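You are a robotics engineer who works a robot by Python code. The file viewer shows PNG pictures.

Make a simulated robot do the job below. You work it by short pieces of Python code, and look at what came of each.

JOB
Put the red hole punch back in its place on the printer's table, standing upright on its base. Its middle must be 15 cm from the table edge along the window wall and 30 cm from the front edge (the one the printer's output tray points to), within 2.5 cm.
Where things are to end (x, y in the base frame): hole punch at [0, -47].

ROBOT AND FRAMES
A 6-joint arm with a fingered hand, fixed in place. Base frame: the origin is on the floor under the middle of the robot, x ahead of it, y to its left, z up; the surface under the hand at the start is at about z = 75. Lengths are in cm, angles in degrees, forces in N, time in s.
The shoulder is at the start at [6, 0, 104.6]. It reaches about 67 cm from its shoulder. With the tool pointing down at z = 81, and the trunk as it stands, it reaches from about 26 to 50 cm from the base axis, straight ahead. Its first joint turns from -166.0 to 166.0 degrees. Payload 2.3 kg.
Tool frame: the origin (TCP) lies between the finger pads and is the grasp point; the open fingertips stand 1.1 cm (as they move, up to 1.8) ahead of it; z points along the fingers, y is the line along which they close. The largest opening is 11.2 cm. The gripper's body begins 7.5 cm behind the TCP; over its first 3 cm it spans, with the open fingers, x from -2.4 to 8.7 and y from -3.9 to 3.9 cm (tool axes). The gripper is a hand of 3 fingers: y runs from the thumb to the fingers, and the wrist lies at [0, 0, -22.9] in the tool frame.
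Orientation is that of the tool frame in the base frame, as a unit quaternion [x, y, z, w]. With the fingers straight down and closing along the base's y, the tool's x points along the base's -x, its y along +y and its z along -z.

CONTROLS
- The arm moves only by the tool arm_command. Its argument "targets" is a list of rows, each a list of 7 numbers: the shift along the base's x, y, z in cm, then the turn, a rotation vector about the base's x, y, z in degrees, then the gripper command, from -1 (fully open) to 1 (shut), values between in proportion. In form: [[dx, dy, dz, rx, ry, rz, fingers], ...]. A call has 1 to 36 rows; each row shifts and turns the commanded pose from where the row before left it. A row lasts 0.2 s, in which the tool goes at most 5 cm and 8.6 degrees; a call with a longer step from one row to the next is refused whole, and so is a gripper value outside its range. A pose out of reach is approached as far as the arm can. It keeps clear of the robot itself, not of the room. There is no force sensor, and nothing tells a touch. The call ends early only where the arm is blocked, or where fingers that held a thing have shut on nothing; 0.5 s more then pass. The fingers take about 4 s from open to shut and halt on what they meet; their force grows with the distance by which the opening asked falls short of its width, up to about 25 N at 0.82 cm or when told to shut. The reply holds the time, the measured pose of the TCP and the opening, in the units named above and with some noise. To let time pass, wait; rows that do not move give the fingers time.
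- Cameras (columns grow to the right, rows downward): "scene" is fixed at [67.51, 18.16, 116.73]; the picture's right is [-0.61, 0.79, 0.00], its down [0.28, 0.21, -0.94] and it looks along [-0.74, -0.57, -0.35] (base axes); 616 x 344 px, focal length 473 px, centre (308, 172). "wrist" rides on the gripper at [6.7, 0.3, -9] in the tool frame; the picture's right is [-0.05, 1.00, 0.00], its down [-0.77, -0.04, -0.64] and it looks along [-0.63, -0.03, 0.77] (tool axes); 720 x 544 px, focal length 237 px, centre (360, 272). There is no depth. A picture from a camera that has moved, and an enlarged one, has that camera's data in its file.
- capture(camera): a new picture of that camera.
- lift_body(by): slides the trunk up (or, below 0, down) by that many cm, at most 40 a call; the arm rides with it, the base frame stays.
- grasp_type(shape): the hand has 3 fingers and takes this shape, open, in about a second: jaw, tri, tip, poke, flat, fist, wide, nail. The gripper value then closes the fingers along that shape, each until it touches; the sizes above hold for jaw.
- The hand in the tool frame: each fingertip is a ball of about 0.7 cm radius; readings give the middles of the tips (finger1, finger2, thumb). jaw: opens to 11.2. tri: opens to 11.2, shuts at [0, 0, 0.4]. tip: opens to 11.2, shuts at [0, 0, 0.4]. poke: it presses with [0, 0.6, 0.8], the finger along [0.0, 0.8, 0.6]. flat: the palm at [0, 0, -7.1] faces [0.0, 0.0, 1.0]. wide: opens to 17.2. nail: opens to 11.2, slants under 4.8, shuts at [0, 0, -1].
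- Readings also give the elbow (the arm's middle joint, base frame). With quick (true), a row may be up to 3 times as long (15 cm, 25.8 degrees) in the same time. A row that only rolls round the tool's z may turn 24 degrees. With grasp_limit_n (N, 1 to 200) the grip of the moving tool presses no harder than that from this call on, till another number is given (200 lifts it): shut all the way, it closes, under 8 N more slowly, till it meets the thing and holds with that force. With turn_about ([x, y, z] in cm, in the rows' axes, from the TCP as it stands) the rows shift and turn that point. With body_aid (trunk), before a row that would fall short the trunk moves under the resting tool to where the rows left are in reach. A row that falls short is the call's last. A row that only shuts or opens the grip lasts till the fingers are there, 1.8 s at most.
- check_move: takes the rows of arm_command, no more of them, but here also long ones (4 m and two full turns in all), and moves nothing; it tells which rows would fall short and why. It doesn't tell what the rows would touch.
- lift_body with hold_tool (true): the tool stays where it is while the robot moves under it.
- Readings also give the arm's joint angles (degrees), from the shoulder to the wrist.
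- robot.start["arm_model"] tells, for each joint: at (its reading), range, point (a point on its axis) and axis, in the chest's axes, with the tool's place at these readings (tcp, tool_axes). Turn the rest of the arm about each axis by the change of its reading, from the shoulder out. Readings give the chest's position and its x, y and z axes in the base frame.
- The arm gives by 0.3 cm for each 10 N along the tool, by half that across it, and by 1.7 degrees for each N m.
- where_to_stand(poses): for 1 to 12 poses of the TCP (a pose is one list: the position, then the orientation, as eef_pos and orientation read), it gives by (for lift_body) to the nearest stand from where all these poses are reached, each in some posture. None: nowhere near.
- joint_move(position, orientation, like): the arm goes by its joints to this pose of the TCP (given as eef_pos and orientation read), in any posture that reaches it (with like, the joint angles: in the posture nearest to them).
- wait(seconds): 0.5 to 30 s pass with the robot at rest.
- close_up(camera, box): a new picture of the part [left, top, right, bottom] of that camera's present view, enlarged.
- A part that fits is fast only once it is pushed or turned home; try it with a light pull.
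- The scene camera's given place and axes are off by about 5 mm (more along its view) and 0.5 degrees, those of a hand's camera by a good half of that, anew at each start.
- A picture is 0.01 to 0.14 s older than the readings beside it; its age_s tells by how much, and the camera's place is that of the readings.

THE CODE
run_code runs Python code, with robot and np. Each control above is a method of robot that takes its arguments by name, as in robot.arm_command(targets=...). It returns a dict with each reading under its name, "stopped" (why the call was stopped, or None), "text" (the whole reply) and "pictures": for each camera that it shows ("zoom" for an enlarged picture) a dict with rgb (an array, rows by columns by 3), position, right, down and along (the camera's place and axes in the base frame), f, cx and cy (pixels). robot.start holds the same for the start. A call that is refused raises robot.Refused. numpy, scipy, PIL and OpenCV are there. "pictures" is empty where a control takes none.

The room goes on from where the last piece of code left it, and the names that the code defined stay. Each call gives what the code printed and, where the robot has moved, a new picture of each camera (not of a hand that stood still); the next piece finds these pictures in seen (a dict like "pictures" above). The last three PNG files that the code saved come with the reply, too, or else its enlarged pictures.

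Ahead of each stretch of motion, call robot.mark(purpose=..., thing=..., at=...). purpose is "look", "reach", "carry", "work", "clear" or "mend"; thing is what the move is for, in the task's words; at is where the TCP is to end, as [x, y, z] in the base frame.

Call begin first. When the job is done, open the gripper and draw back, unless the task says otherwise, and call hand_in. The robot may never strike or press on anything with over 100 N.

Request:
begin()

```text
The code runs in /workdir/runs/start0.
time_s: 0.0
eef_pos: [2.14, -27.44, 105.2]
orientation: [0.001, 1.0, 0.0, 0.001]
finger_gap: 11.22
shape: jaw
fingertips: [[1.06, 6.13, 0.52], [-0.96, 6.17, 0.53], [0.02, -6.29, 0.4]]
joint angles: [97.4, 8.7, 0.0, 85.9, -32.2, 103.1, 140.4]
elbow: [5.07, -6.54, 127.04]
trunk travel left (down, up): [-40.1, 18.9]
chest position: [-0.19, -0.0, 104.49]
chest axes: [[1.0, -0.0004, 0.0013], [0.0004, 1.0, -0.0004], [-0.0013, 0.0004, 1.0]]
at 0 s; pictures: scene, wrist
```

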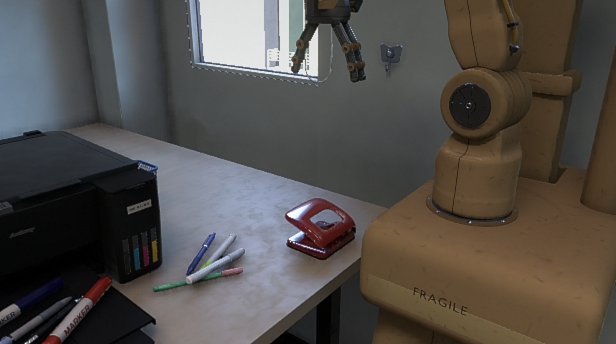

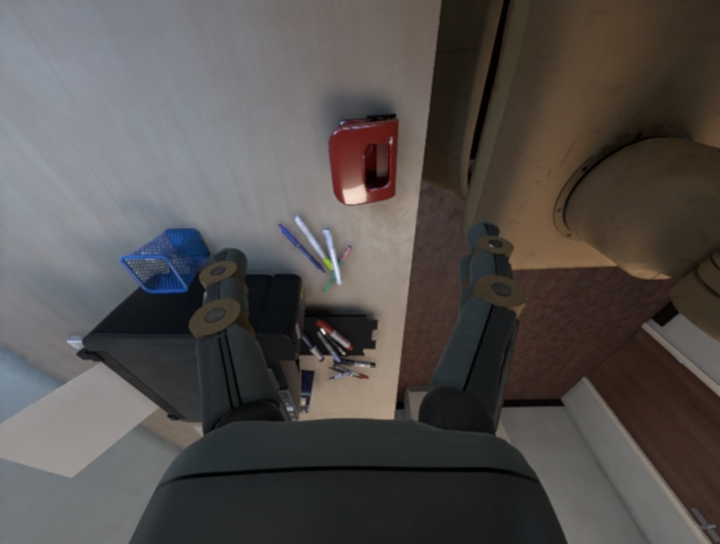

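```python
from PIL import Image
s=robot.start
print(s.keys())
print(s['arm_model'])
for c,p in s['pictures'].items():
    print(c,{k:v for k,v in p.items() if k!='rgb'})
z1=robot.close_up(camera='scene',box=[270,180,380,270])
z2=robot.close_up(camera='wrist',box=[300,90,440,230])
for i,z in enumerate([z1,z2]):
    p=z['pictures']['zoom']; print({k:v for k,v in p.items() if k!='rgb'},p['rgb'].shape)
    Image.fromarray(p['rgb']).save(f'z{i}.png')
Image.fromarray(s['pictures']['scene']['rgb']).resize((1848,1032),Image.LANCZOS).save('sc.png')
```

```text
dict_keys(['stopped', 'text', 'time_s', 'eef_pos', 'orientation', 'finger_gap', 'shape', 'fingertips', 'joint angles', 'elbow', 'trunk travel left (down, up)', 'chest position', 'chest axes', 'pictures', 'arm_model'])
{'at': [97.4, 8.71, 0.0, 85.92, -32.22, 103.07, 140.44], 'range': [[-164.0, 164.0], [-84.0, 118.0], [0.0, 0.0], [2.0, 147.0], [-164.0, 164.0], [-164.0, 164.0], [-172.0, 172.0]], 'point': [[6.12, -0.03, -14.12], [6.14, -0.04, 0.0], [6.01, -1.07, 6.79], [5.34, -6.42, 22.16], [4.45, -13.34, 24.61], [2.6, -27.54, 23.45], [2.59, -27.54, 16.45]], 'axis': [[-0.0013, 0.0004, -1.0], [0.9917, -0.1287, -0.0014], [0.0, 0.0, 0.0], [0.9917, -0.1287, -0.0014], [-0.1284, -0.9884, -0.0808], [0.6665, -0.5516, -0.5016], [-0.0017, 0.0005, -1.0]], 'slides': [False, False, False, False, False, False, False], 'tcp': [2.56, -27.53, 0.57], 'tool_axes': [[-1.0, 0.0006, 0.0017], [0.0006, 1.0, 0.0005], [-0.0017, 0.0005, -1.0]]}
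scene {'position': array([ 67.51,  18.16, 116.73]), 'right': array([-0.6089,  0.7932,  0.    ]), 'down': array([ 0.2792,  0.2143, -0.936 ]), 'along': array([-0.7425, -0.5699, -0.352 ]), 'f': 472.6, 'cx': 308.0, 'cy': 172.0, 'age_s': 0.05}
wrist {'position': array([ -4.45, -27.21, 114.17]), 'right': array([0.0477, 0.9989, 0.0017]), 'down': array([ 0.7714, -0.038 ,  0.6351]), 'along': array([ 0.6345, -0.029 , -0.7724]), 'f': 236.8, 'cx': 360.0, 'cy': 272.0, 'age_s': 0.033}
{'position': array([ 67.51,  18.16, 116.73]), 'right': array([-0.6089,  0.7932,  0.    ]), 'down': array([ 0.2792,  0.2143, -0.936 ]), 'along': array([-0.7425, -0.5699, -0.352 ]), 'f': 1806.3, 'cx': 243.0, 'cy': -30.6, 'age_s': 0.05} (344, 616, 3)
{'position': array([ -4.45, -27.21, 114.17]), 'right': array([0.0477, 0.9989, 0.0017]), 'down': array([ 0.7714, -0.038 ,  0.6351]), 'along': array([ 0.6345, -0.029 , -0.7724]), 'f': 920.1, 'cx': 321.1, 'cy': 707.2, 'age_s': 0.033} (544, 720, 3)
at 0 s; pictures: z0.png, z1.png, sc.png
```

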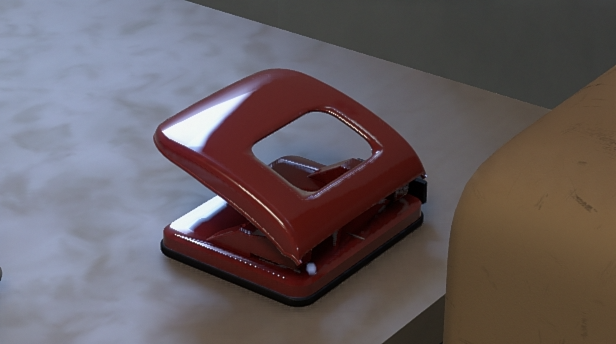

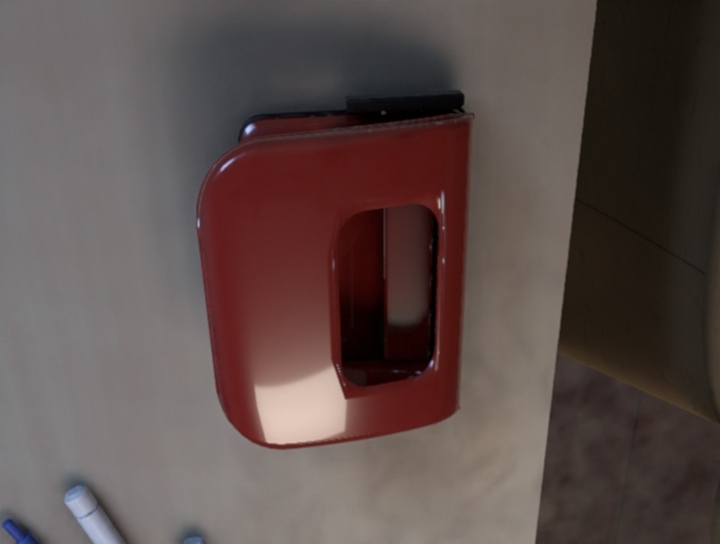

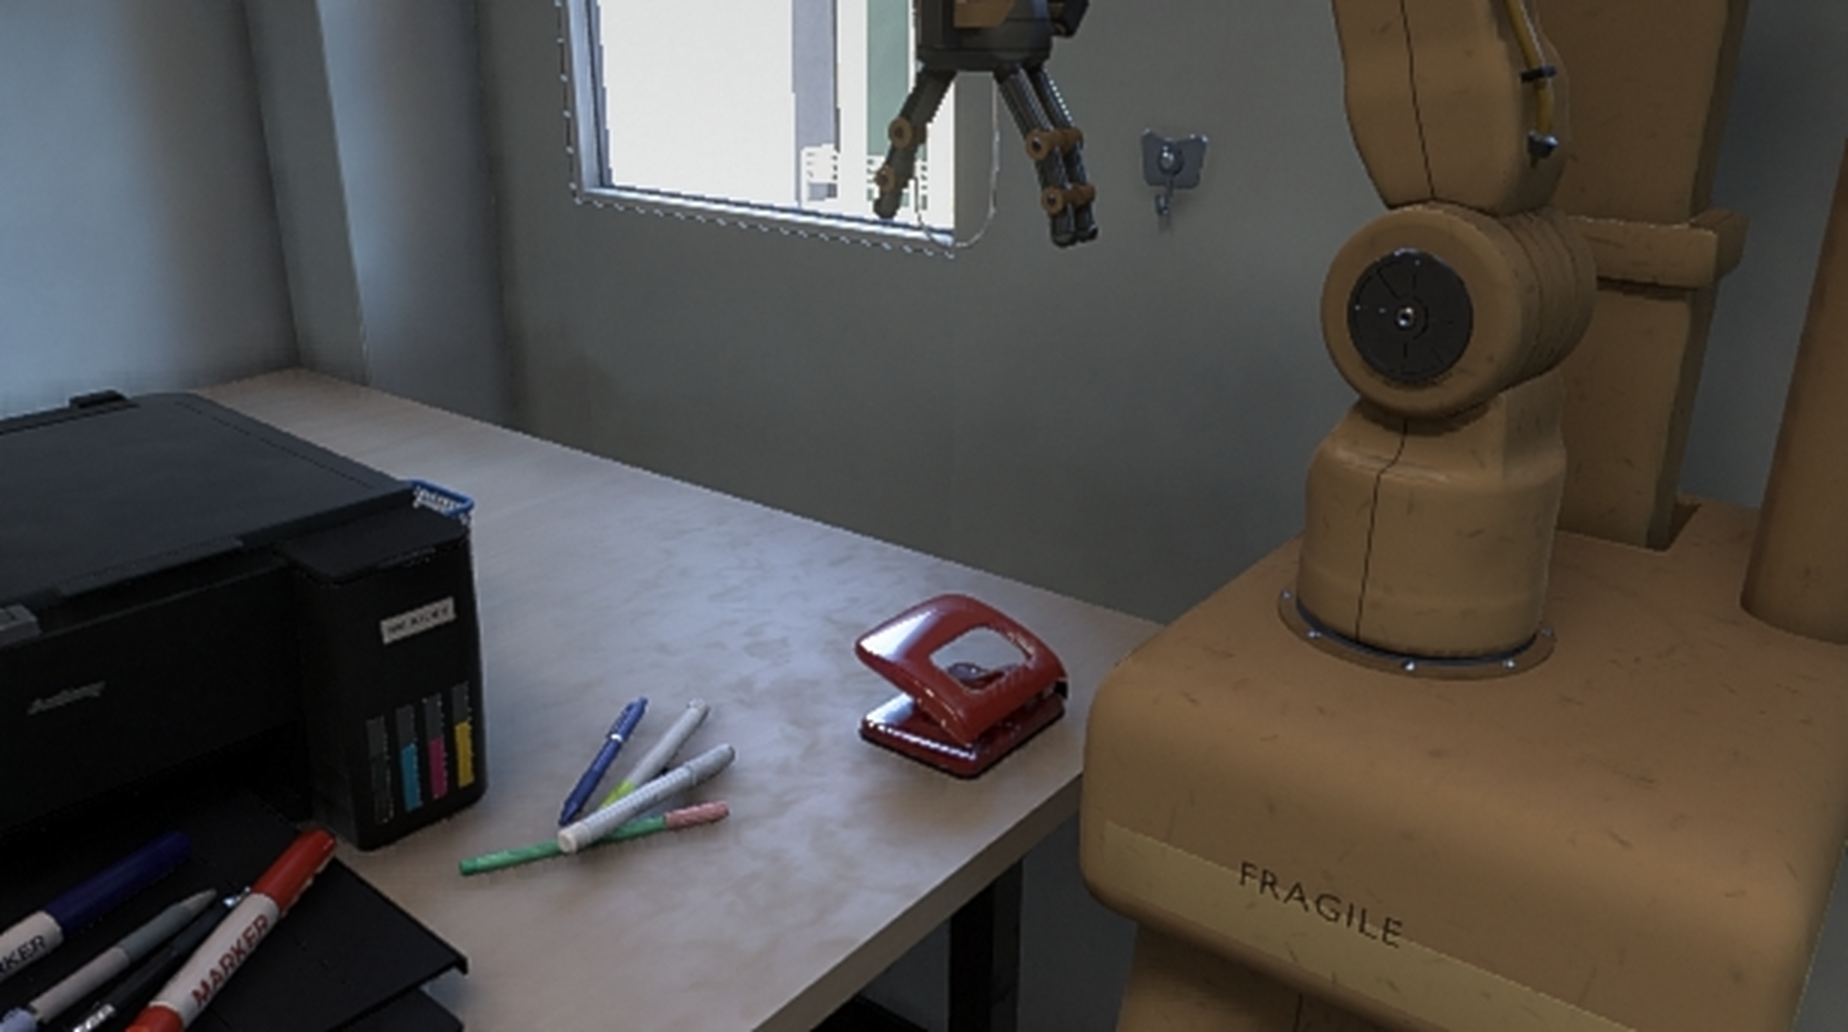

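```python
def ray(p,u,v):
    d=p['along']+p['right']*(u-p['cx'])/p['f']+p['down']*(v-p['cy'])/p['f']
    return np.array(p['position']),d/np.linalg.norm(d)
def onz(p,u,v,z=75):
    o,d=ray(p,u,v); return o+d*(z-o[2])/d[2]
def proj(p,X):
    r=np.array(X)-p['position']; a=r@p['along']
    return np.array([p['cx']+p['f']*(r@p['right'])/a,p['cy']+p['f']*(r@p['down'])/a])
def tri(*obs):
    A=np.zeros((3,3));b=np.zeros(3);rs=[]
    for p,u,v in obs:
        o,d=ray(p,u,v);M=np.eye(3)-np.outer(d,d);A+=M;b+=M@o;rs.append((o,M))
    X=np.linalg.solve(A,b);return X.round(2),[round(float(np.linalg.norm(M@(X-o))),2) for o,M in rs]
S=s['pictures']['scene'];W=s['pictures']['wrist'];ZS=z1['pictures']['zoom'];ZW=z2['pictures']['zoom']
np.set_printoptions(suppress=True,precision=2)
print('window edge',[onz(S,u/3,v/3) for u,v in [(300,369),(700,487),(1160,622)]])
print('front edge',[onz(S,u/3,v/3) for u,v in [(1080,772),(900,915),(752,1030)]])
print('front edge w',[onz(W,u,v) for u,v in [(441,0),(422,180),(400,380)]])
print('base',[onz(ZS,u,v) for u,v in [(160,252),(300,308),(424,223)]])
print('base w',[onz(ZW,u,v,75.5) for u,v in [(245,118),(463,110)]])
print('lever tip near',tri((ZS,157,135),(ZW,240,435)))
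print('lever tip far',tri((ZS,275,69),(ZW,215,165)))
print('hinge near',tri((ZS,299,265),(ZW,459,410)))
print('hinge far',tri((ZS,426,172),(ZW,473,116)))
print('pen blue end',tri((S,643/3,701/3),(W,280,225)))
print('green end',tri((S,461/3,868/3),(W,324,292)))
print('pink end',tri((S,727/3,808/3),(W,351,246)))
print('target px',proj(S,[0,-47,75]),proj(W,[0,-47,75]))
z3=robot.close_up(camera='wrist',box=[100,60,460,330])
Image.fromarray(z3['pictures']['zoom']['rgb']).save('z3.png')
z4=robot.close_up(camera='scene',box=[280,194,362,263]);Z4=z4['pictures']['zoom']
Image.fromarray(Z4['rgb']).resize((1848,1032),Image.LANCZOS).save('z4.png')
```

```text
window edge [array([ -14.89, -135.9 ,   75.  ]), array([-14.23, -69.55,  75.  ]), array([-13.88, -23.56,  75.  ])]
front edge [array([  6.71, -17.4 ,  75.  ]), array([ 23.19, -17.31,  75.  ]), array([ 33.26, -17.36,  75.  ])]
front edge w [array([-10.59, -17.91,  75.  ]), array([  8.9, -17.7,  75. ]), array([ 76.28, -17.27,  75.  ])]
base [array([ 11.35, -29.8 ,  75.  ]), array([ 11.39, -21.77,  75.  ]), array([  1.53, -21.58,  75.  ])]
base w [array([  0.03, -30.07,  75.5 ]), array([  0.16, -22.32,  75.5 ])]
lever tip near (array([  9.88, -31.02,  80.05]), [0.07, 0.07])
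lever tip far (array([  0.77, -30.91,  80.24]), [0.11, 0.11])
hinge near (array([ 10.69, -22.2 ,  76.65]), [0.12, 0.12])
hinge far (array([  0.23, -22.25,  76.98]), [0.1, 0.1])
pen blue end (array([ 16.  , -43.07,  74.97]), [0.23, 0.23])
green end (array([ 33.51, -37.34,  74.83]), [0.08, 0.08])
pink end (array([ 21.34, -30.37,  74.86]), [0.29, 0.29])
target px [258.96 200.96] [221.92 126.4 ]
at 0 s; pictures: z3.png, z4.png
```

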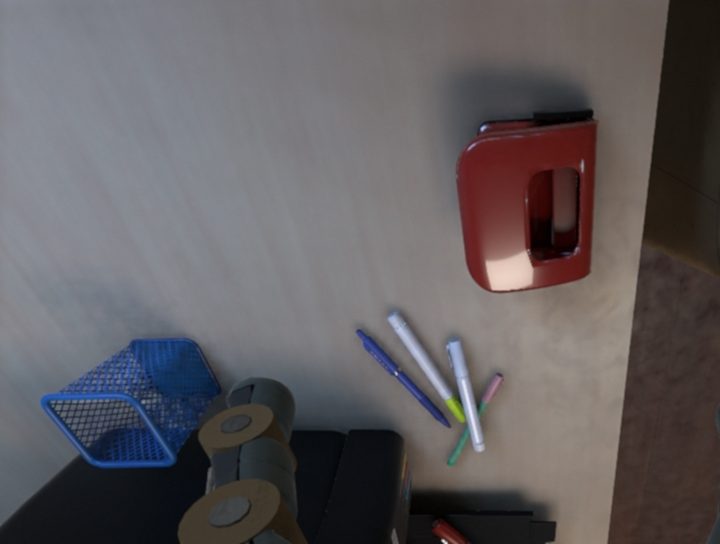

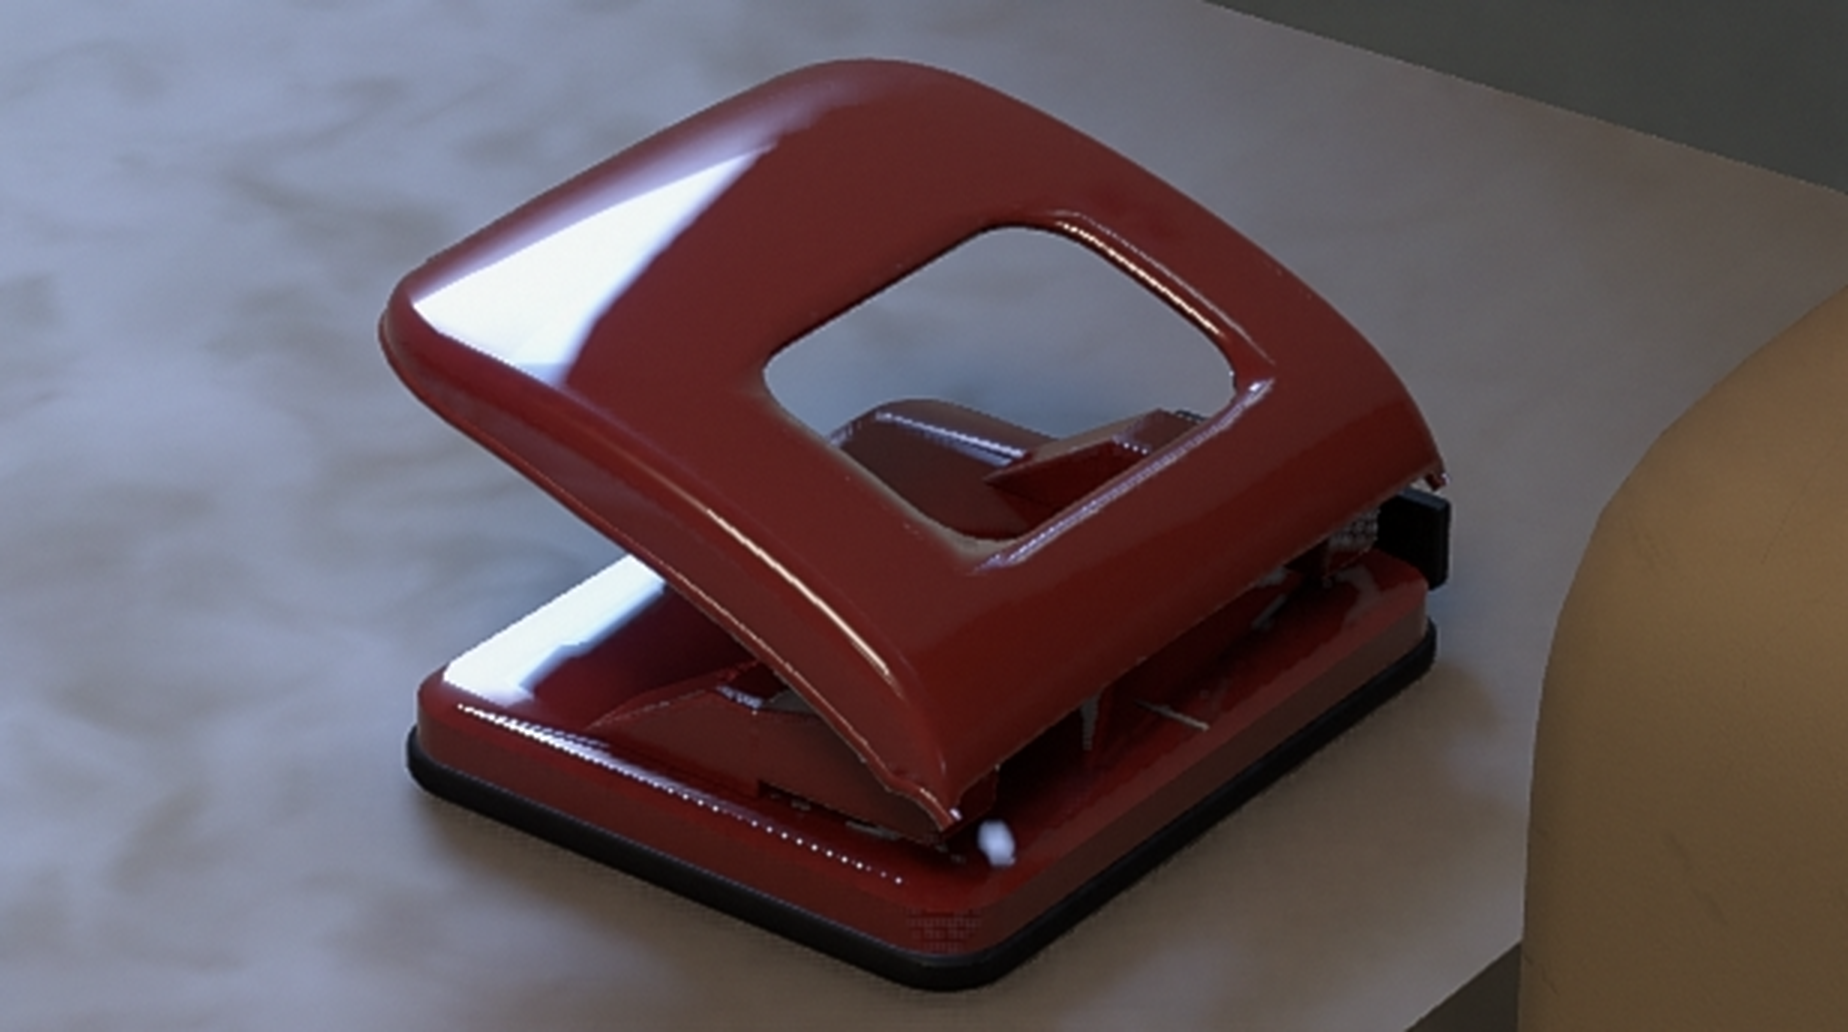

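```python
z5=robot.close_up(camera='scene',box=[270,0,390,90]);Z5=z5['pictures']['zoom']
Image.fromarray(Z5['rgb']).resize((1848,1032),Image.LANCZOS).save('z5.png')
z6=robot.close_up(camera='wrist',box=[315,108,415,212]);Z6=z6['pictures']['zoom']
g=(255*(Z6['rgb']/255.)**0.6).astype(np.uint8)
Image.fromarray(g).resize((1440,1088),Image.LANCZOS).save('z6.png')
g=(255*(Z4['rgb']/255.)**0.6).astype(np.uint8)
Image.fromarray(g).resize((1848,1032),Image.LANCZOS).save('z4.png')
```

```text
at 0 s; pictures: z5.png, z6.png, z4.png
```

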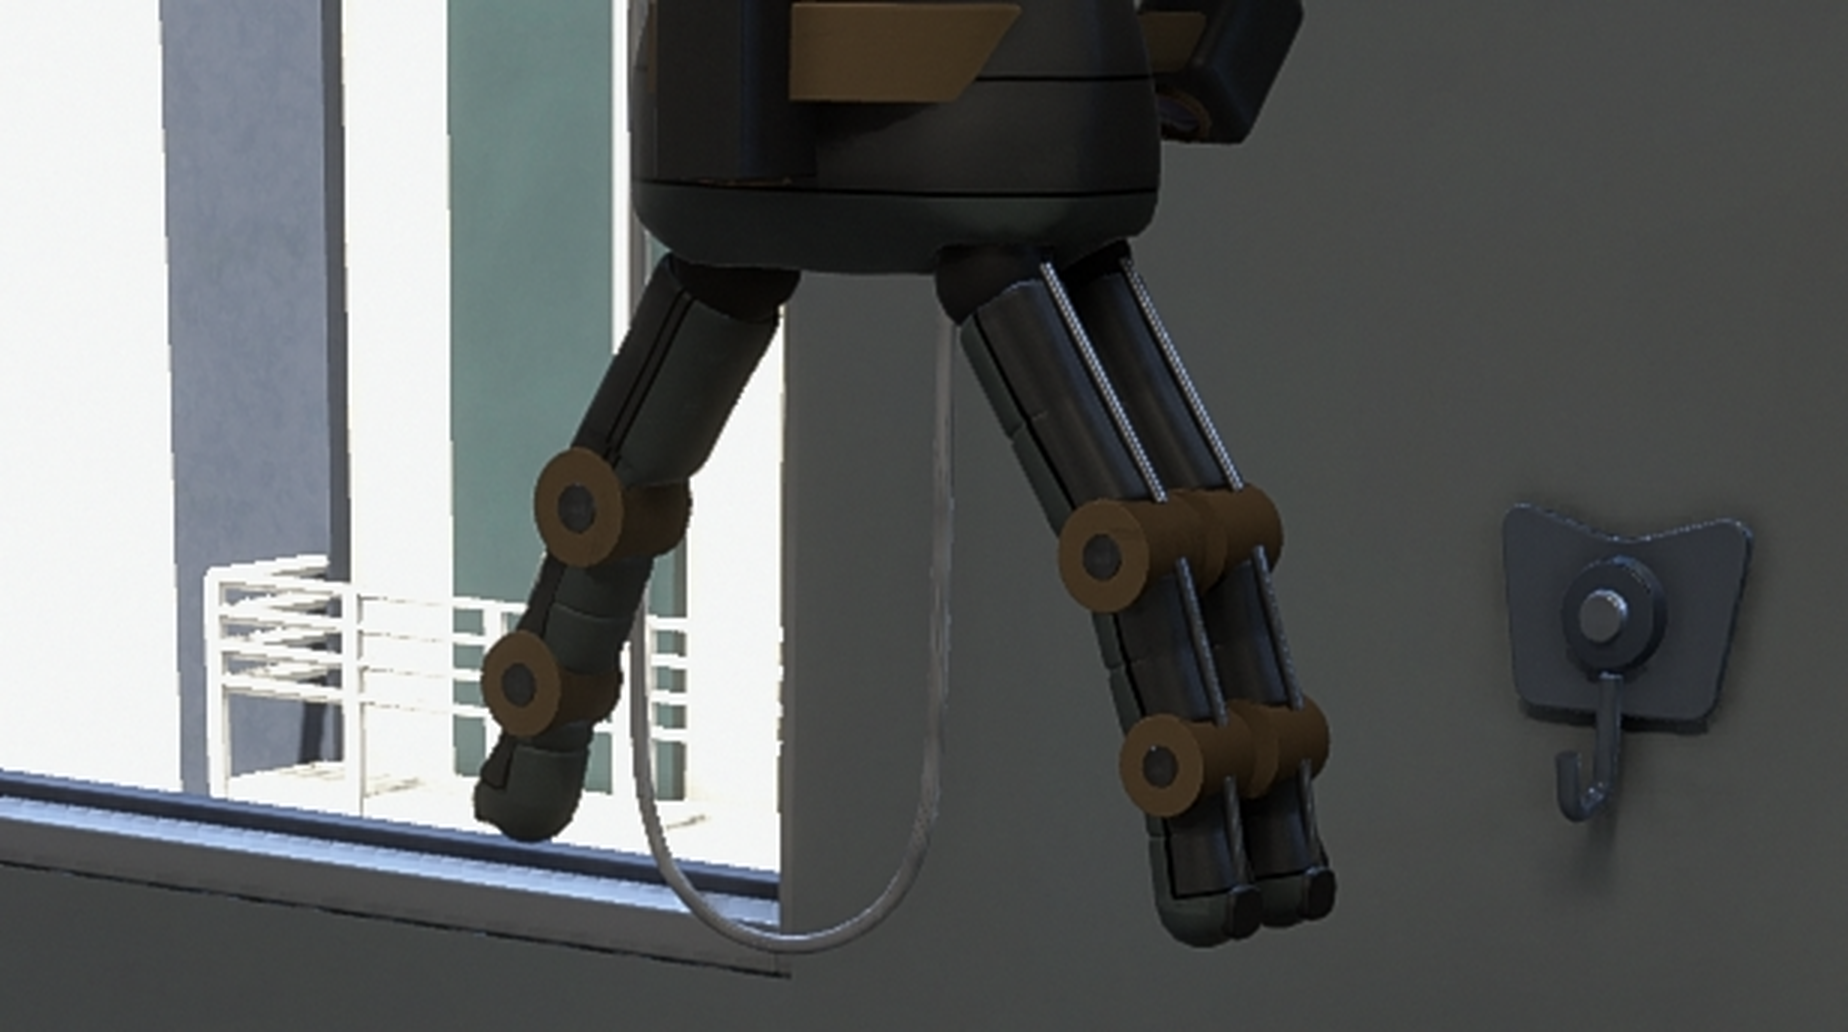

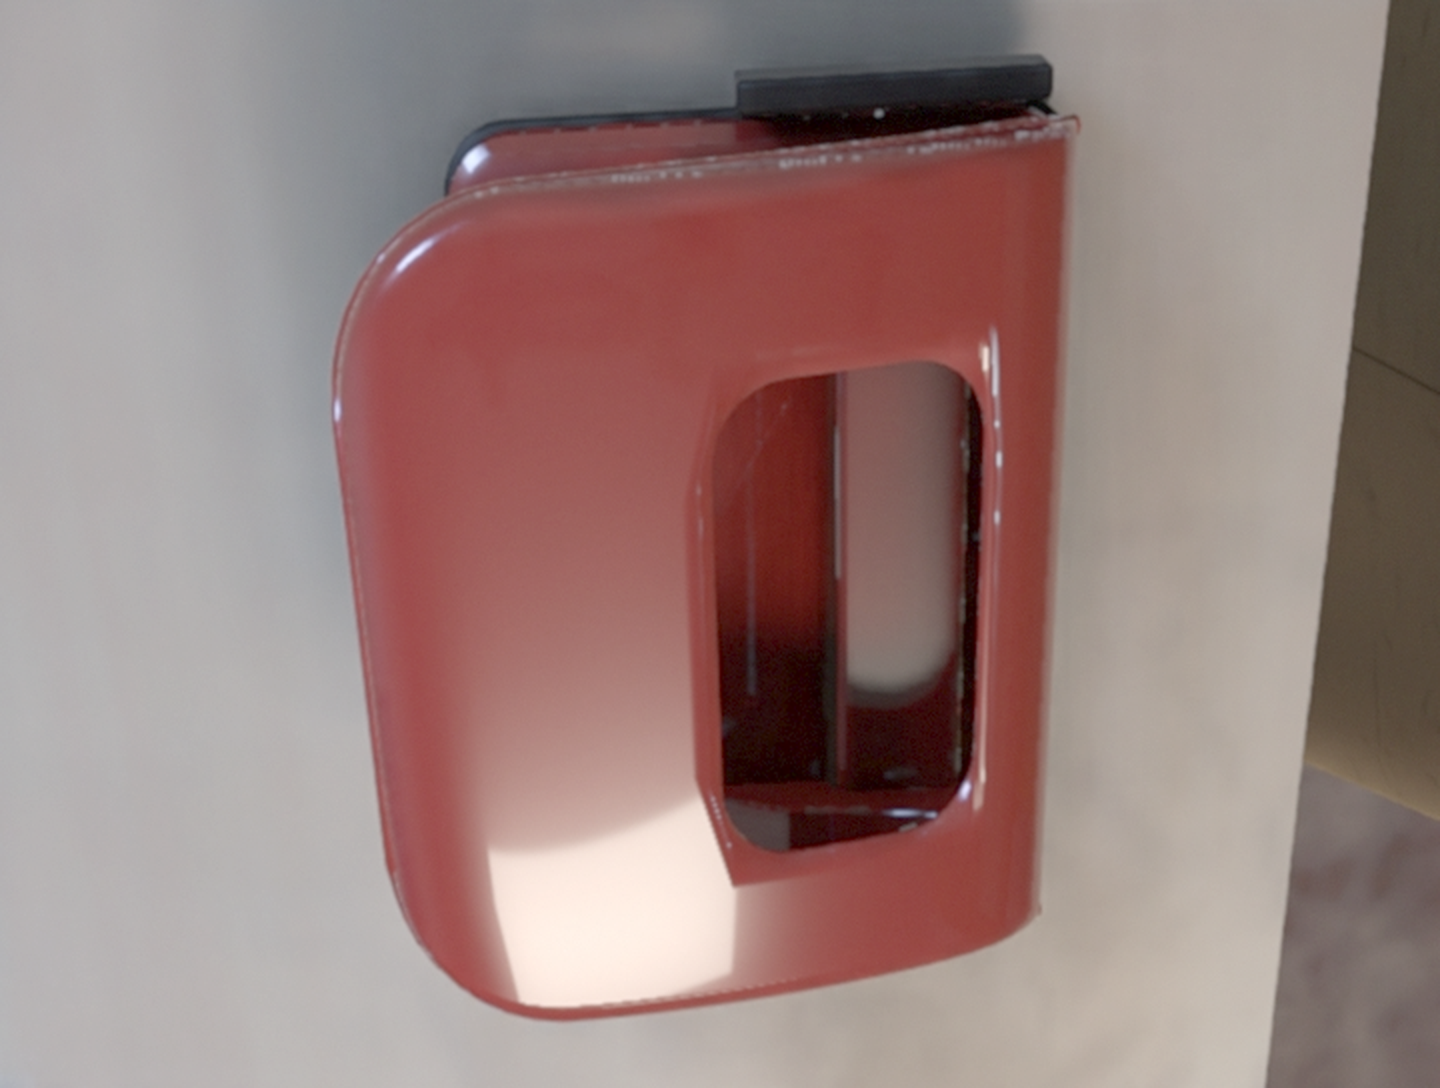

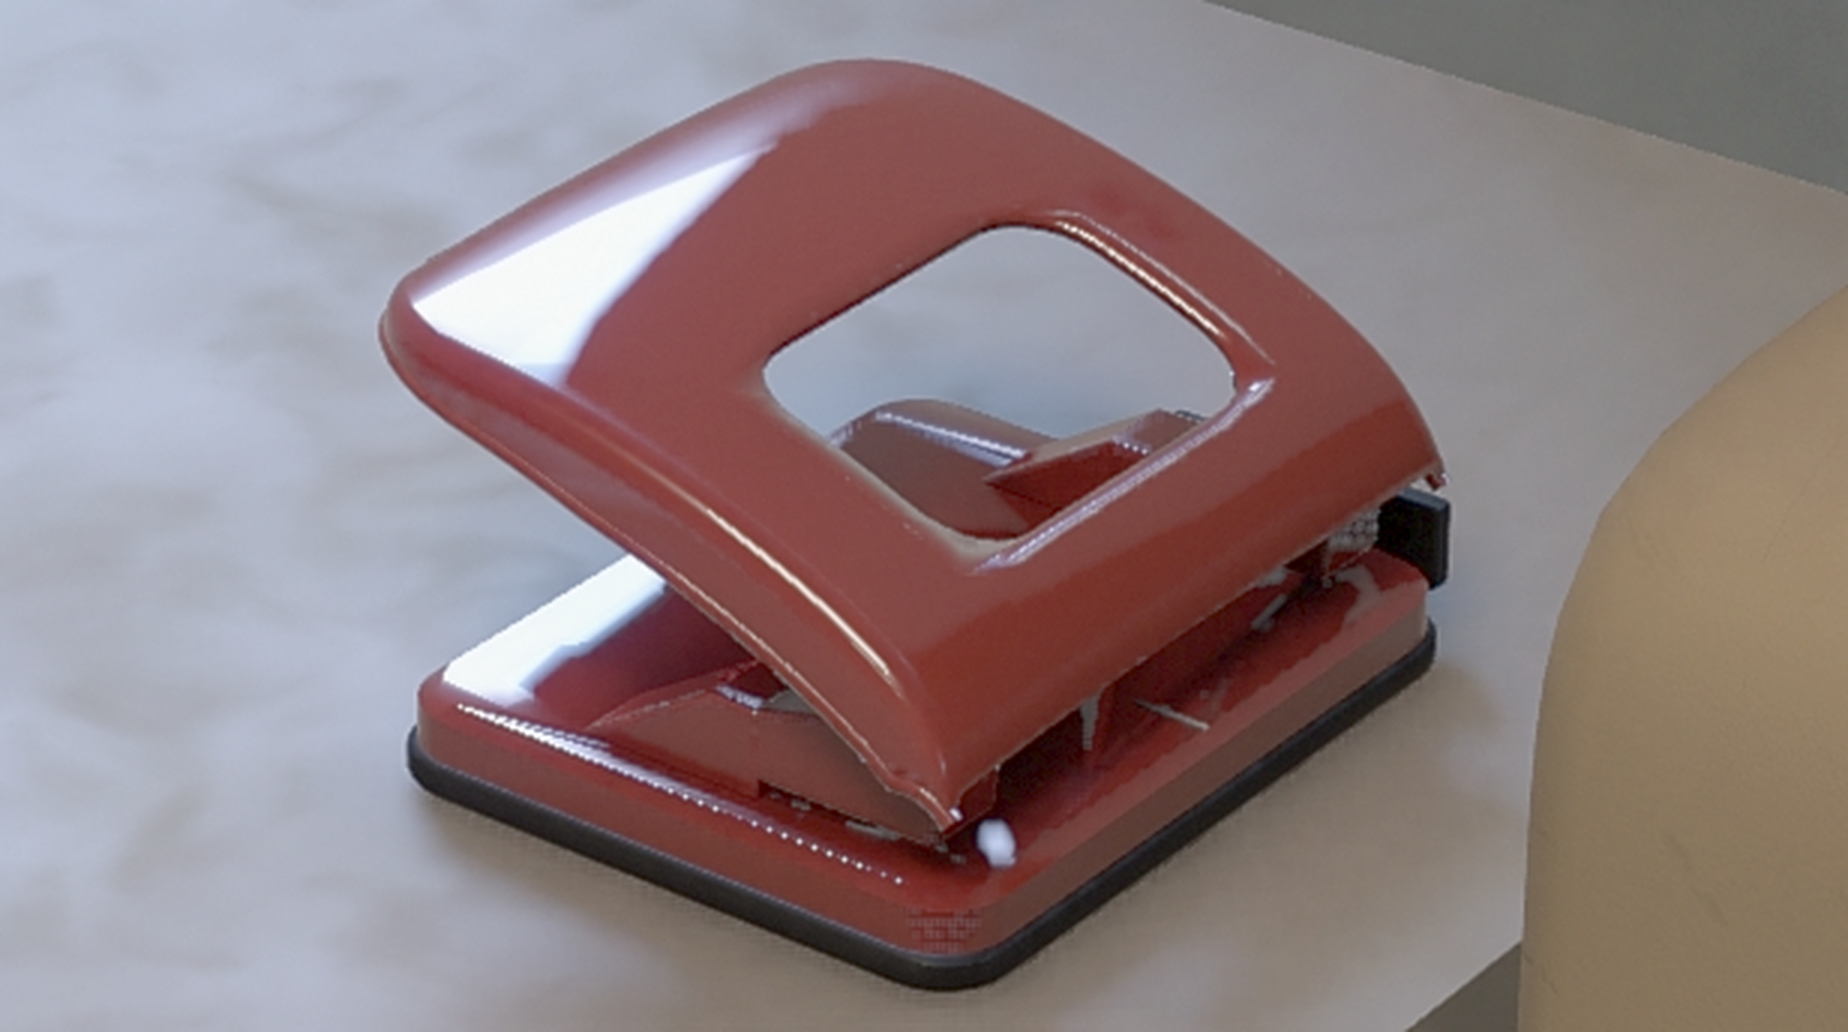

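```python
def onx(p,u,v,x):
    o,d=ray(p,u,v); return o+d*(x-o[0])/d[0]
def ony(p,u,v,y):
    o,d=ray(p,u,v); return o+d*(y-o[1])/d[1]
from scipy.spatial.transform import Rotation as R
def tips(r): return R.from_quat(r['orientation']).apply(r['fingertips'])+r['eef_pos']
print(tips(s),[proj(Z5,t)*3 for t in tips(s)])
for n,u,v,x in [('th base',735,262,2.1),('th k1',577,508,3.1),('th k2',519,683,3.0),('th tip',533,792,2.1),('f base',997,275,3.1),('f k1',1101,556,4.0),('f k2',1159,766,3.95),('f tip',1203,898,3.1)]:
    print(n,onx(Z5,u/3,v/3,x)-s['eef_pos'])
for n,a,b in [('hinge near',(957,820),(1041,910)),('hinge far',(1446,480),(1080,122)),('guide top',(1447,500),(1052,72)),('win near top',(768,385),(735,835)),('win far top',(1010,227),(735,400)),('win near low',(990,540),(955,805)),('win far low',(1234,370),(968,378))]:
    print(n,tri((Z4,a[0]/3,a[1]/3),(Z6,b[0]/2,b[1]/2)))
print('side rim',[onx(Z4,u/3,v/3,10.7) for u,v in [(957,820),(880,775),(700,615),(520,462),(420,398)]])
print('tip edge',[onz(Z6,u/2,v/2,80.3) for u,v in [(333,420),(358,640),(386,860)]])
print('hinge edge',[onz(Z6,u/2,v/2,77) for u,v in [(1075,150),(1058,500),(1041,900)]])
print('base',[onz(Z4,u/3,v/3,75) for u,v in [(435,797),(900,984),(990,984),(1425,675)]])
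print('top ridge',[ony(Z4,u/3,v/3,-30.5) for u,v in [(450,250),(780,78)]])
print('pen cup',[onz(W,u,v) for u,v in [(168,229),(197,229)]], 'printer',onz(S,485/3,790/3))
```

```text
[[  1.09 -21.31 104.68]
 [  3.11 -21.27 104.67]
 [  2.11 -33.73 104.8 ]] [array([1322.63,  852.02]), array([1248.53,  871.17]), array([583.77, 773.42])]
th base [-0.04 -3.46  7.11]
th k1 [ 0.96 -5.6   3.62]
th k2 [ 0.86 -6.81  0.99]
th tip [-0.04 -7.28 -0.77]
f base [0.96 1.79 7.16]
f k1 [1.86 4.2  3.63]
f k2 [1.81 5.2  0.91]
f tip [ 0.96  5.45 -0.97]
hinge near (array([ 10.57, -22.18,  76.71]), [0.11, 0.11])
hinge far (array([  0.25, -22.19,  76.78]), [0.12, 0.12])
guide top (array([ -0.26, -22.49,  76.21]), [0.11, 0.11])
win near top (array([  8.05, -26.85,  79.74]), [0.05, 0.05])
win far top (array([  2.72, -26.88,  79.76]), [0.28, 0.28])
win near low (array([  8.11, -23.66,  78.75]), [0.0, 0.0])
win far low (array([  2.72, -23.74,  78.78]), [0.12, 0.12])
side rim [array([ 10.7 , -22.23,  76.77]), array([ 10.7 , -23.3 ,  76.97]), array([ 10.7 , -25.87,  78.16]), array([ 10.7 , -28.51,  79.3 ]), array([ 10.7 , -30.01,  79.67])]
tip edge [array([  2.44, -31.63,  80.3 ]), array([  5.04, -31.65,  80.3 ]), array([  7.93, -31.63,  80.3 ])]
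hinge edge [array([  0.45, -22.16,  77.  ]), array([  4.59, -22.17,  77.  ]), array([ 10.24, -22.13,  77.  ])]
base [array([ 11.5 , -29.21,  75.  ]), array([ 11.54, -22.39,  75.  ]), array([ 10.93, -21.58,  75.  ]), array([  1.88, -21.54,  75.  ])]
top ridge [array([  9.53, -30.5 ,  80.99]), array([  3.08, -30.5 ,  80.94])]
pen cup [array([ 15.63, -63.87,  75.  ]), array([ 15.89, -58.48,  75.  ])] printer [ 28.36 -42.46  75.  ]
at 0 s; pictures: none, as the robot has not moved
```

```python
T=tips(s)
obs=[ray(Z5,1203/3,898/3)[1],ray(Z5,533/3,792/3)[1]]
tru=[(t-S['position'])/np.linalg.norm(t-S['position']) for t in T[1:]]
rv=np.mean([np.cross(a,b) for a,b in zip(obs,tru)],0);RC=R.from_rotvec(rv);print(np.degrees(rv))
def cor(p):
    q=dict(p)
    for k in('right','down','along'):q[k]=RC.apply(p[k])
    return q
C4=cor(Z4);CS=cor(S)
for n,a,b in [('hinge near',(957,820),(1041,910)),('hinge far',(1446,480),(1080,122)),('guide top',(1447,500),(1052,72)),('win near top',(768,385),(735,835)),('win far top',(1010,227),(735,400)),('win near low',(990,540),(955,805)),('win far low',(1234,370),(968,378))]:
    print(n,tri((C4,a[0]/3,a[1]/3),(Z6,b[0]/2,b[1]/2)))
print('side rim',[onx(C4,u/3,v/3,10.6) for u,v in [(957,820),(880,775),(700,615),(520,462),(420,398)]])
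print('base',[onz(C4,u/3,v/3,75) for u,v in [(435,797),(900,984),(990,984),(1425,675)]])
print('window edge',[onz(CS,u/3,v/3) for u,v in [(300,369),(700,487),(1160,622)]])
print('front edge',[onz(CS,u/3,v/3) for u,v in [(1080,772),(900,915),(752,1030)]])
print('win edges',onz(Z6,718/2,620/2,79.9),onz(Z6,980/2,580/2,78.8),onz(Z6,850/2,370/2,79.4),onz(Z6,850/2,840/2,79.4))
print('tip corner',tri((C4,380/3,330/3),(Z6,420/2,945/2)))
print(robot.check_move(targets=[[3.3,-1.7,-17,0,0,0,-0.2],[0,0,-9,0,0,0,-0.2],[0,0,4,0,0,0,1],[-5.4,-20.8,0,0,0,0,1],[0,0,-4,0,0,0,1],[0,0,15,0,0,0,0]])['text'])
print(robot.check_move(targets=[[3.3,-0.1,-17,-10,0,0,-0.2],[0,-1.6,-9,0,0,0,-0.2],[0,0,4,0,0,0,1],[-5.4,-20.8,0,0,0,0,1],[0,0,-4,0,0,0,1],[0,2,15,0,0,0,0]])['text'])
print(robot.check_move(targets=[[3.3,3,-17,-17,0,0,-1],[0,-2.6,-9,0,0,0,-1],[0,0,4,0,0,0,1],[-5.4,-20.8,0,0,0,0,1],[0,0,-4,0,0,0,1],[0,2,15,0,0,0,0]])['text'])
```

```text
[-0.07  0.24 -0.48]
hinge near (array([ 10.27, -21.98,  77.05]), [0.19, 0.19])
hinge far (array([  0.01, -21.94,  77.14]), [0.24, 0.24])
guide top (array([ -0.49, -22.23,  76.57]), [0.26, 0.26])
win near top (array([  7.74, -26.6 ,  80.13]), [0.25, 0.25])
win far top (array([  2.45, -26.6 ,  80.16]), [0.05, 0.05])
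win near low (array([  7.81, -23.44,  79.11]), [0.31, 0.31])
win far low (array([  2.46, -23.49,  79.15]), [0.22, 0.22])
side rim [array([ 10.6 , -21.52,  77.33]), array([ 10.6 , -22.58,  77.54]), array([ 10.6 , -25.11,  78.74]), array([ 10.6 , -27.72,  79.88]), array([ 10.6 , -29.2 ,  80.25])]
base [array([ 10.53, -29.12,  75.  ]), array([ 10.65, -22.24,  75.  ]), array([ 10.03, -21.43,  75.  ]), array([  0.86, -21.34,  75.  ])]
window edge [array([ -17.45, -137.24,   75.  ]), array([-16.04, -69.86,  75.  ]), array([-15.16, -23.31,  75.  ])]
front edge [array([  5.81, -17.19,  75.  ]), array([ 22.48, -17.18,  75.  ]), array([ 32.64, -17.28,  75.  ])]
win edges [  5.13 -26.95  79.9 ] [  5.09 -23.4   78.8 ] [  2.37 -25.18  79.4 ] [  8.29 -25.19  79.4 ]
tip corner (array([  9.16, -31.19,  80.05]), [0.16, 0.16])
would fall short: row 4, 5, 6 (row 4: the arm is stretched; short by 5.9 cm and 0.0 degrees; no clear posture reaches the last pose from here; it does with the tool turned by [-30.0, 0.0, 0.0] degrees about the base axes; with body_aid the robot looks for a place from which the rows are in reach)
fingertips at the last pose, as now bent (base frame): [[-0.7, -43.8, 93.7], [1.3, -43.8, 93.7], [0.3, -56.3, 93.8]]
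would fall short: row 4, 5, 6 (row 4: the arm is stretched; short by 1.9 cm and 0.0 degrees; the last pose is in reach with the trunk moved by 10.0 cm; with body_aid the robot looks for a place from which the rows are in reach)
fingertips at the last pose, as now bent (base frame): [[-0.7, -42.0, 92.7], [1.3, -42.0, 92.7], [0.3, -54.3, 94.9]]
would fall short: row 2 (row 2: joint 6 at its end (1 is at the shoulder); short by 1.3 cm and 1.0 degrees; another posture of the arm reaches the last pose; with body_aid the robot looks for a place from which the rows are in reach)
fingertips at the last pose, as now bent (base frame): [[-0.7, -40.1, 91.9], [1.3, -40.1, 91.9], [0.3, -52.0, 95.7]]
at 0 s; pictures: scene, wrist
```

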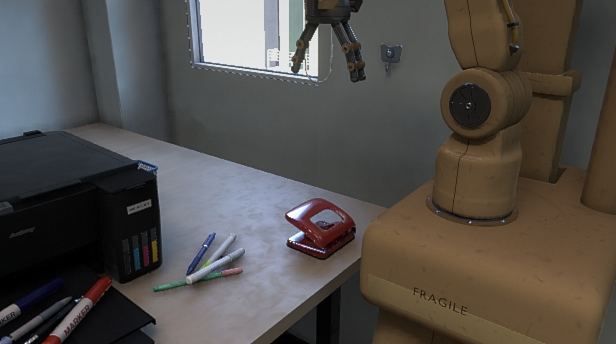

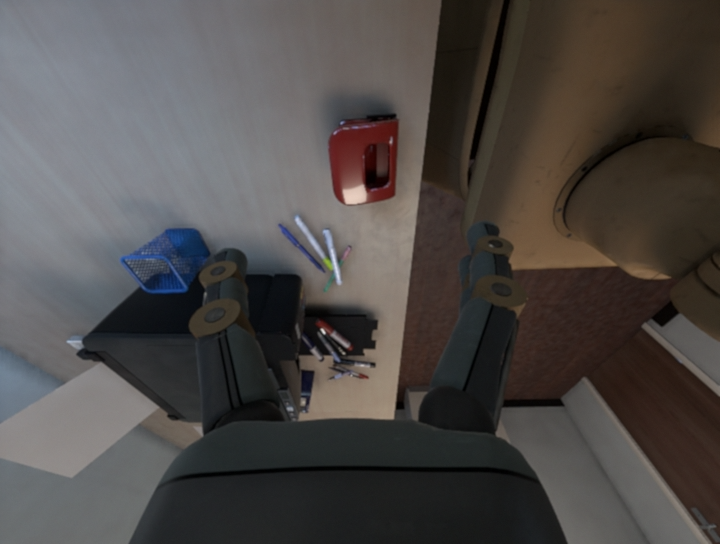

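```python
G=np.array([5.3,-29.35,79.5]);P0=np.array(s['eef_pos'])
for th in (14,15,16,17,18):
    zt=R.from_euler('x',-th,degrees=True).apply([0,0,-1])
    pre=G-6*zt
    rows=[[*(pre-P0),-th,0,0,-0.2],[*(6*zt),0,0,0,-0.2],[0,-1,3.5,0,0,0,1],[-5.4,-20,0,0,0,0,1],[0,0,-3.7,0,0,0,1],[*(-14*zt),0,0,0,0]]
    print(th,robot.check_move(targets=[[float(x) for x in r] for r in rows])['text'])
```

```text
14 would fall short: row 4, 5 (row 4: the arm is stretched; short by 0.8 cm and 0.0 degrees; another posture of the arm reaches the last pose; with body_aid the robot looks for a place from which the rows are in reach)
fingertips at the last pose, as now bent (base frame): [[-0.8, -41.1, 90.9], [1.2, -41.1, 90.9], [0.1, -53.2, 94.0]]
15 would fall short: row 4, 5 (row 4: the arm is stretched; short by 0.4 cm and 0.0 degrees; another posture of the arm reaches the last pose; with body_aid the robot looks for a place from which the rows are in reach)
fingertips at the last pose, as now bent (base frame): [[-0.8, -40.9, 90.8], [1.2, -40.9, 90.8], [0.1, -53.0, 94.1]]
16 every row is in reach
fingertips at the last pose, as now bent (base frame): [[-0.8, -40.7, 90.6], [1.2, -40.7, 90.6], [0.1, -52.7, 94.1]]
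17 every row is in reach
fingertips at the last pose, as now bent (base frame): [[-0.8, -40.5, 90.4], [1.2, -40.5, 90.4], [0.1, -52.5, 94.2]]
18 every row is in reach
fingertips at the last pose, as now bent (base frame): [[-0.8, -40.3, 90.2], [1.2, -40.3, 90.2], [0.1, -52.2, 94.2]]
at 0 s; pictures: scene, wrist
```

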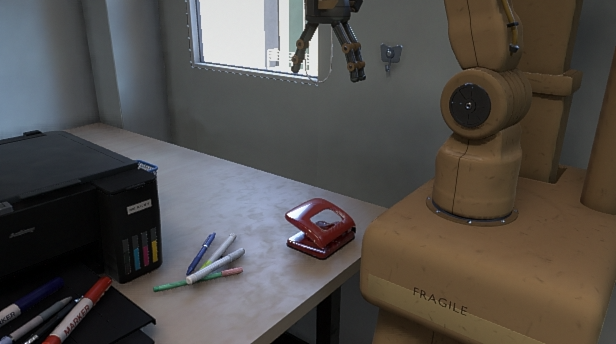

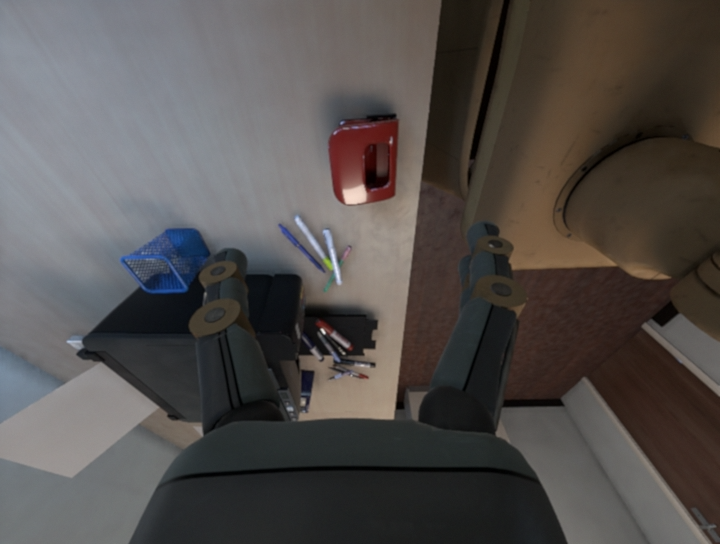

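```python
th=17
RT=R.from_euler('x',-th,degrees=True);zt=RT.apply([0,0,-1]);yt=RT.apply([0,1,0])
def ease(n):
    t=np.linspace(0,1,n+1);return 3*t**2-2*t**3
def line(d,rot,g0,g1,n):
    e=ease(n);de=np.diff(e)
    return [[float(x) for x in (*(np.array(d)*de[i]),*(np.array(rot)*de[i]),g0+(g1-g0)*min(1,(i+1)/max(1,n-1)))] for i in range(n)]
pre=G-5*zt
robot.mark(purpose='reach',thing='red hole punch',at=G.tolist())
r=robot.arm_command(targets=line(pre-P0,[-th,0,0],-1,-0.22,11));cmd=pre.copy()
print(r['text'])
z=robot.close_up(camera='scene',box=[260,160,380,270]);Z7=z['pictures']['zoom']
Image.fromarray(Z7['rgb']).resize((1232,688),Image.LANCZOS).save('z7.png')
z=robot.close_up(camera='wrist',box=[220,60,560,330]);Z8=z['pictures']['zoom']
Image.fromarray((255*(Z8['rgb']/255.)**0.6).astype(np.uint8)).resize((1440,1088),Image.LANCZOS).save('z8.png')
```

```text
time_s: 3.3
eef_pos: [5.49, -27.92, 84.26]
orientation: [0.001, 0.989, -0.148, 0.001]
finger_gap: 6.85
shape: jaw
fingertips: [[1.03, 4.09, 0.42], [-0.99, 4.06, 0.47], [-0.02, -4.22, 0.48]]
joint angles: [91.0, 21.2, 0.0, 138.4, 3.5, 3.9, 173.7]
elbow: [5.75, -11.3, 124.95]
joints allow a turn about the tool's z of: [10.0, -360.0]
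trunk travel left (down, up): [-40.1, 18.9]
chest position: [-0.18, -0.0, 104.49]
chest axes: [[1.0, 0.0, 0.0012], [0.0, 1.0, -0.0003], [-0.0012, 0.0003, 1.0]]
at 3 s; pictures: scene, wrist, z7.png, z8.png
```

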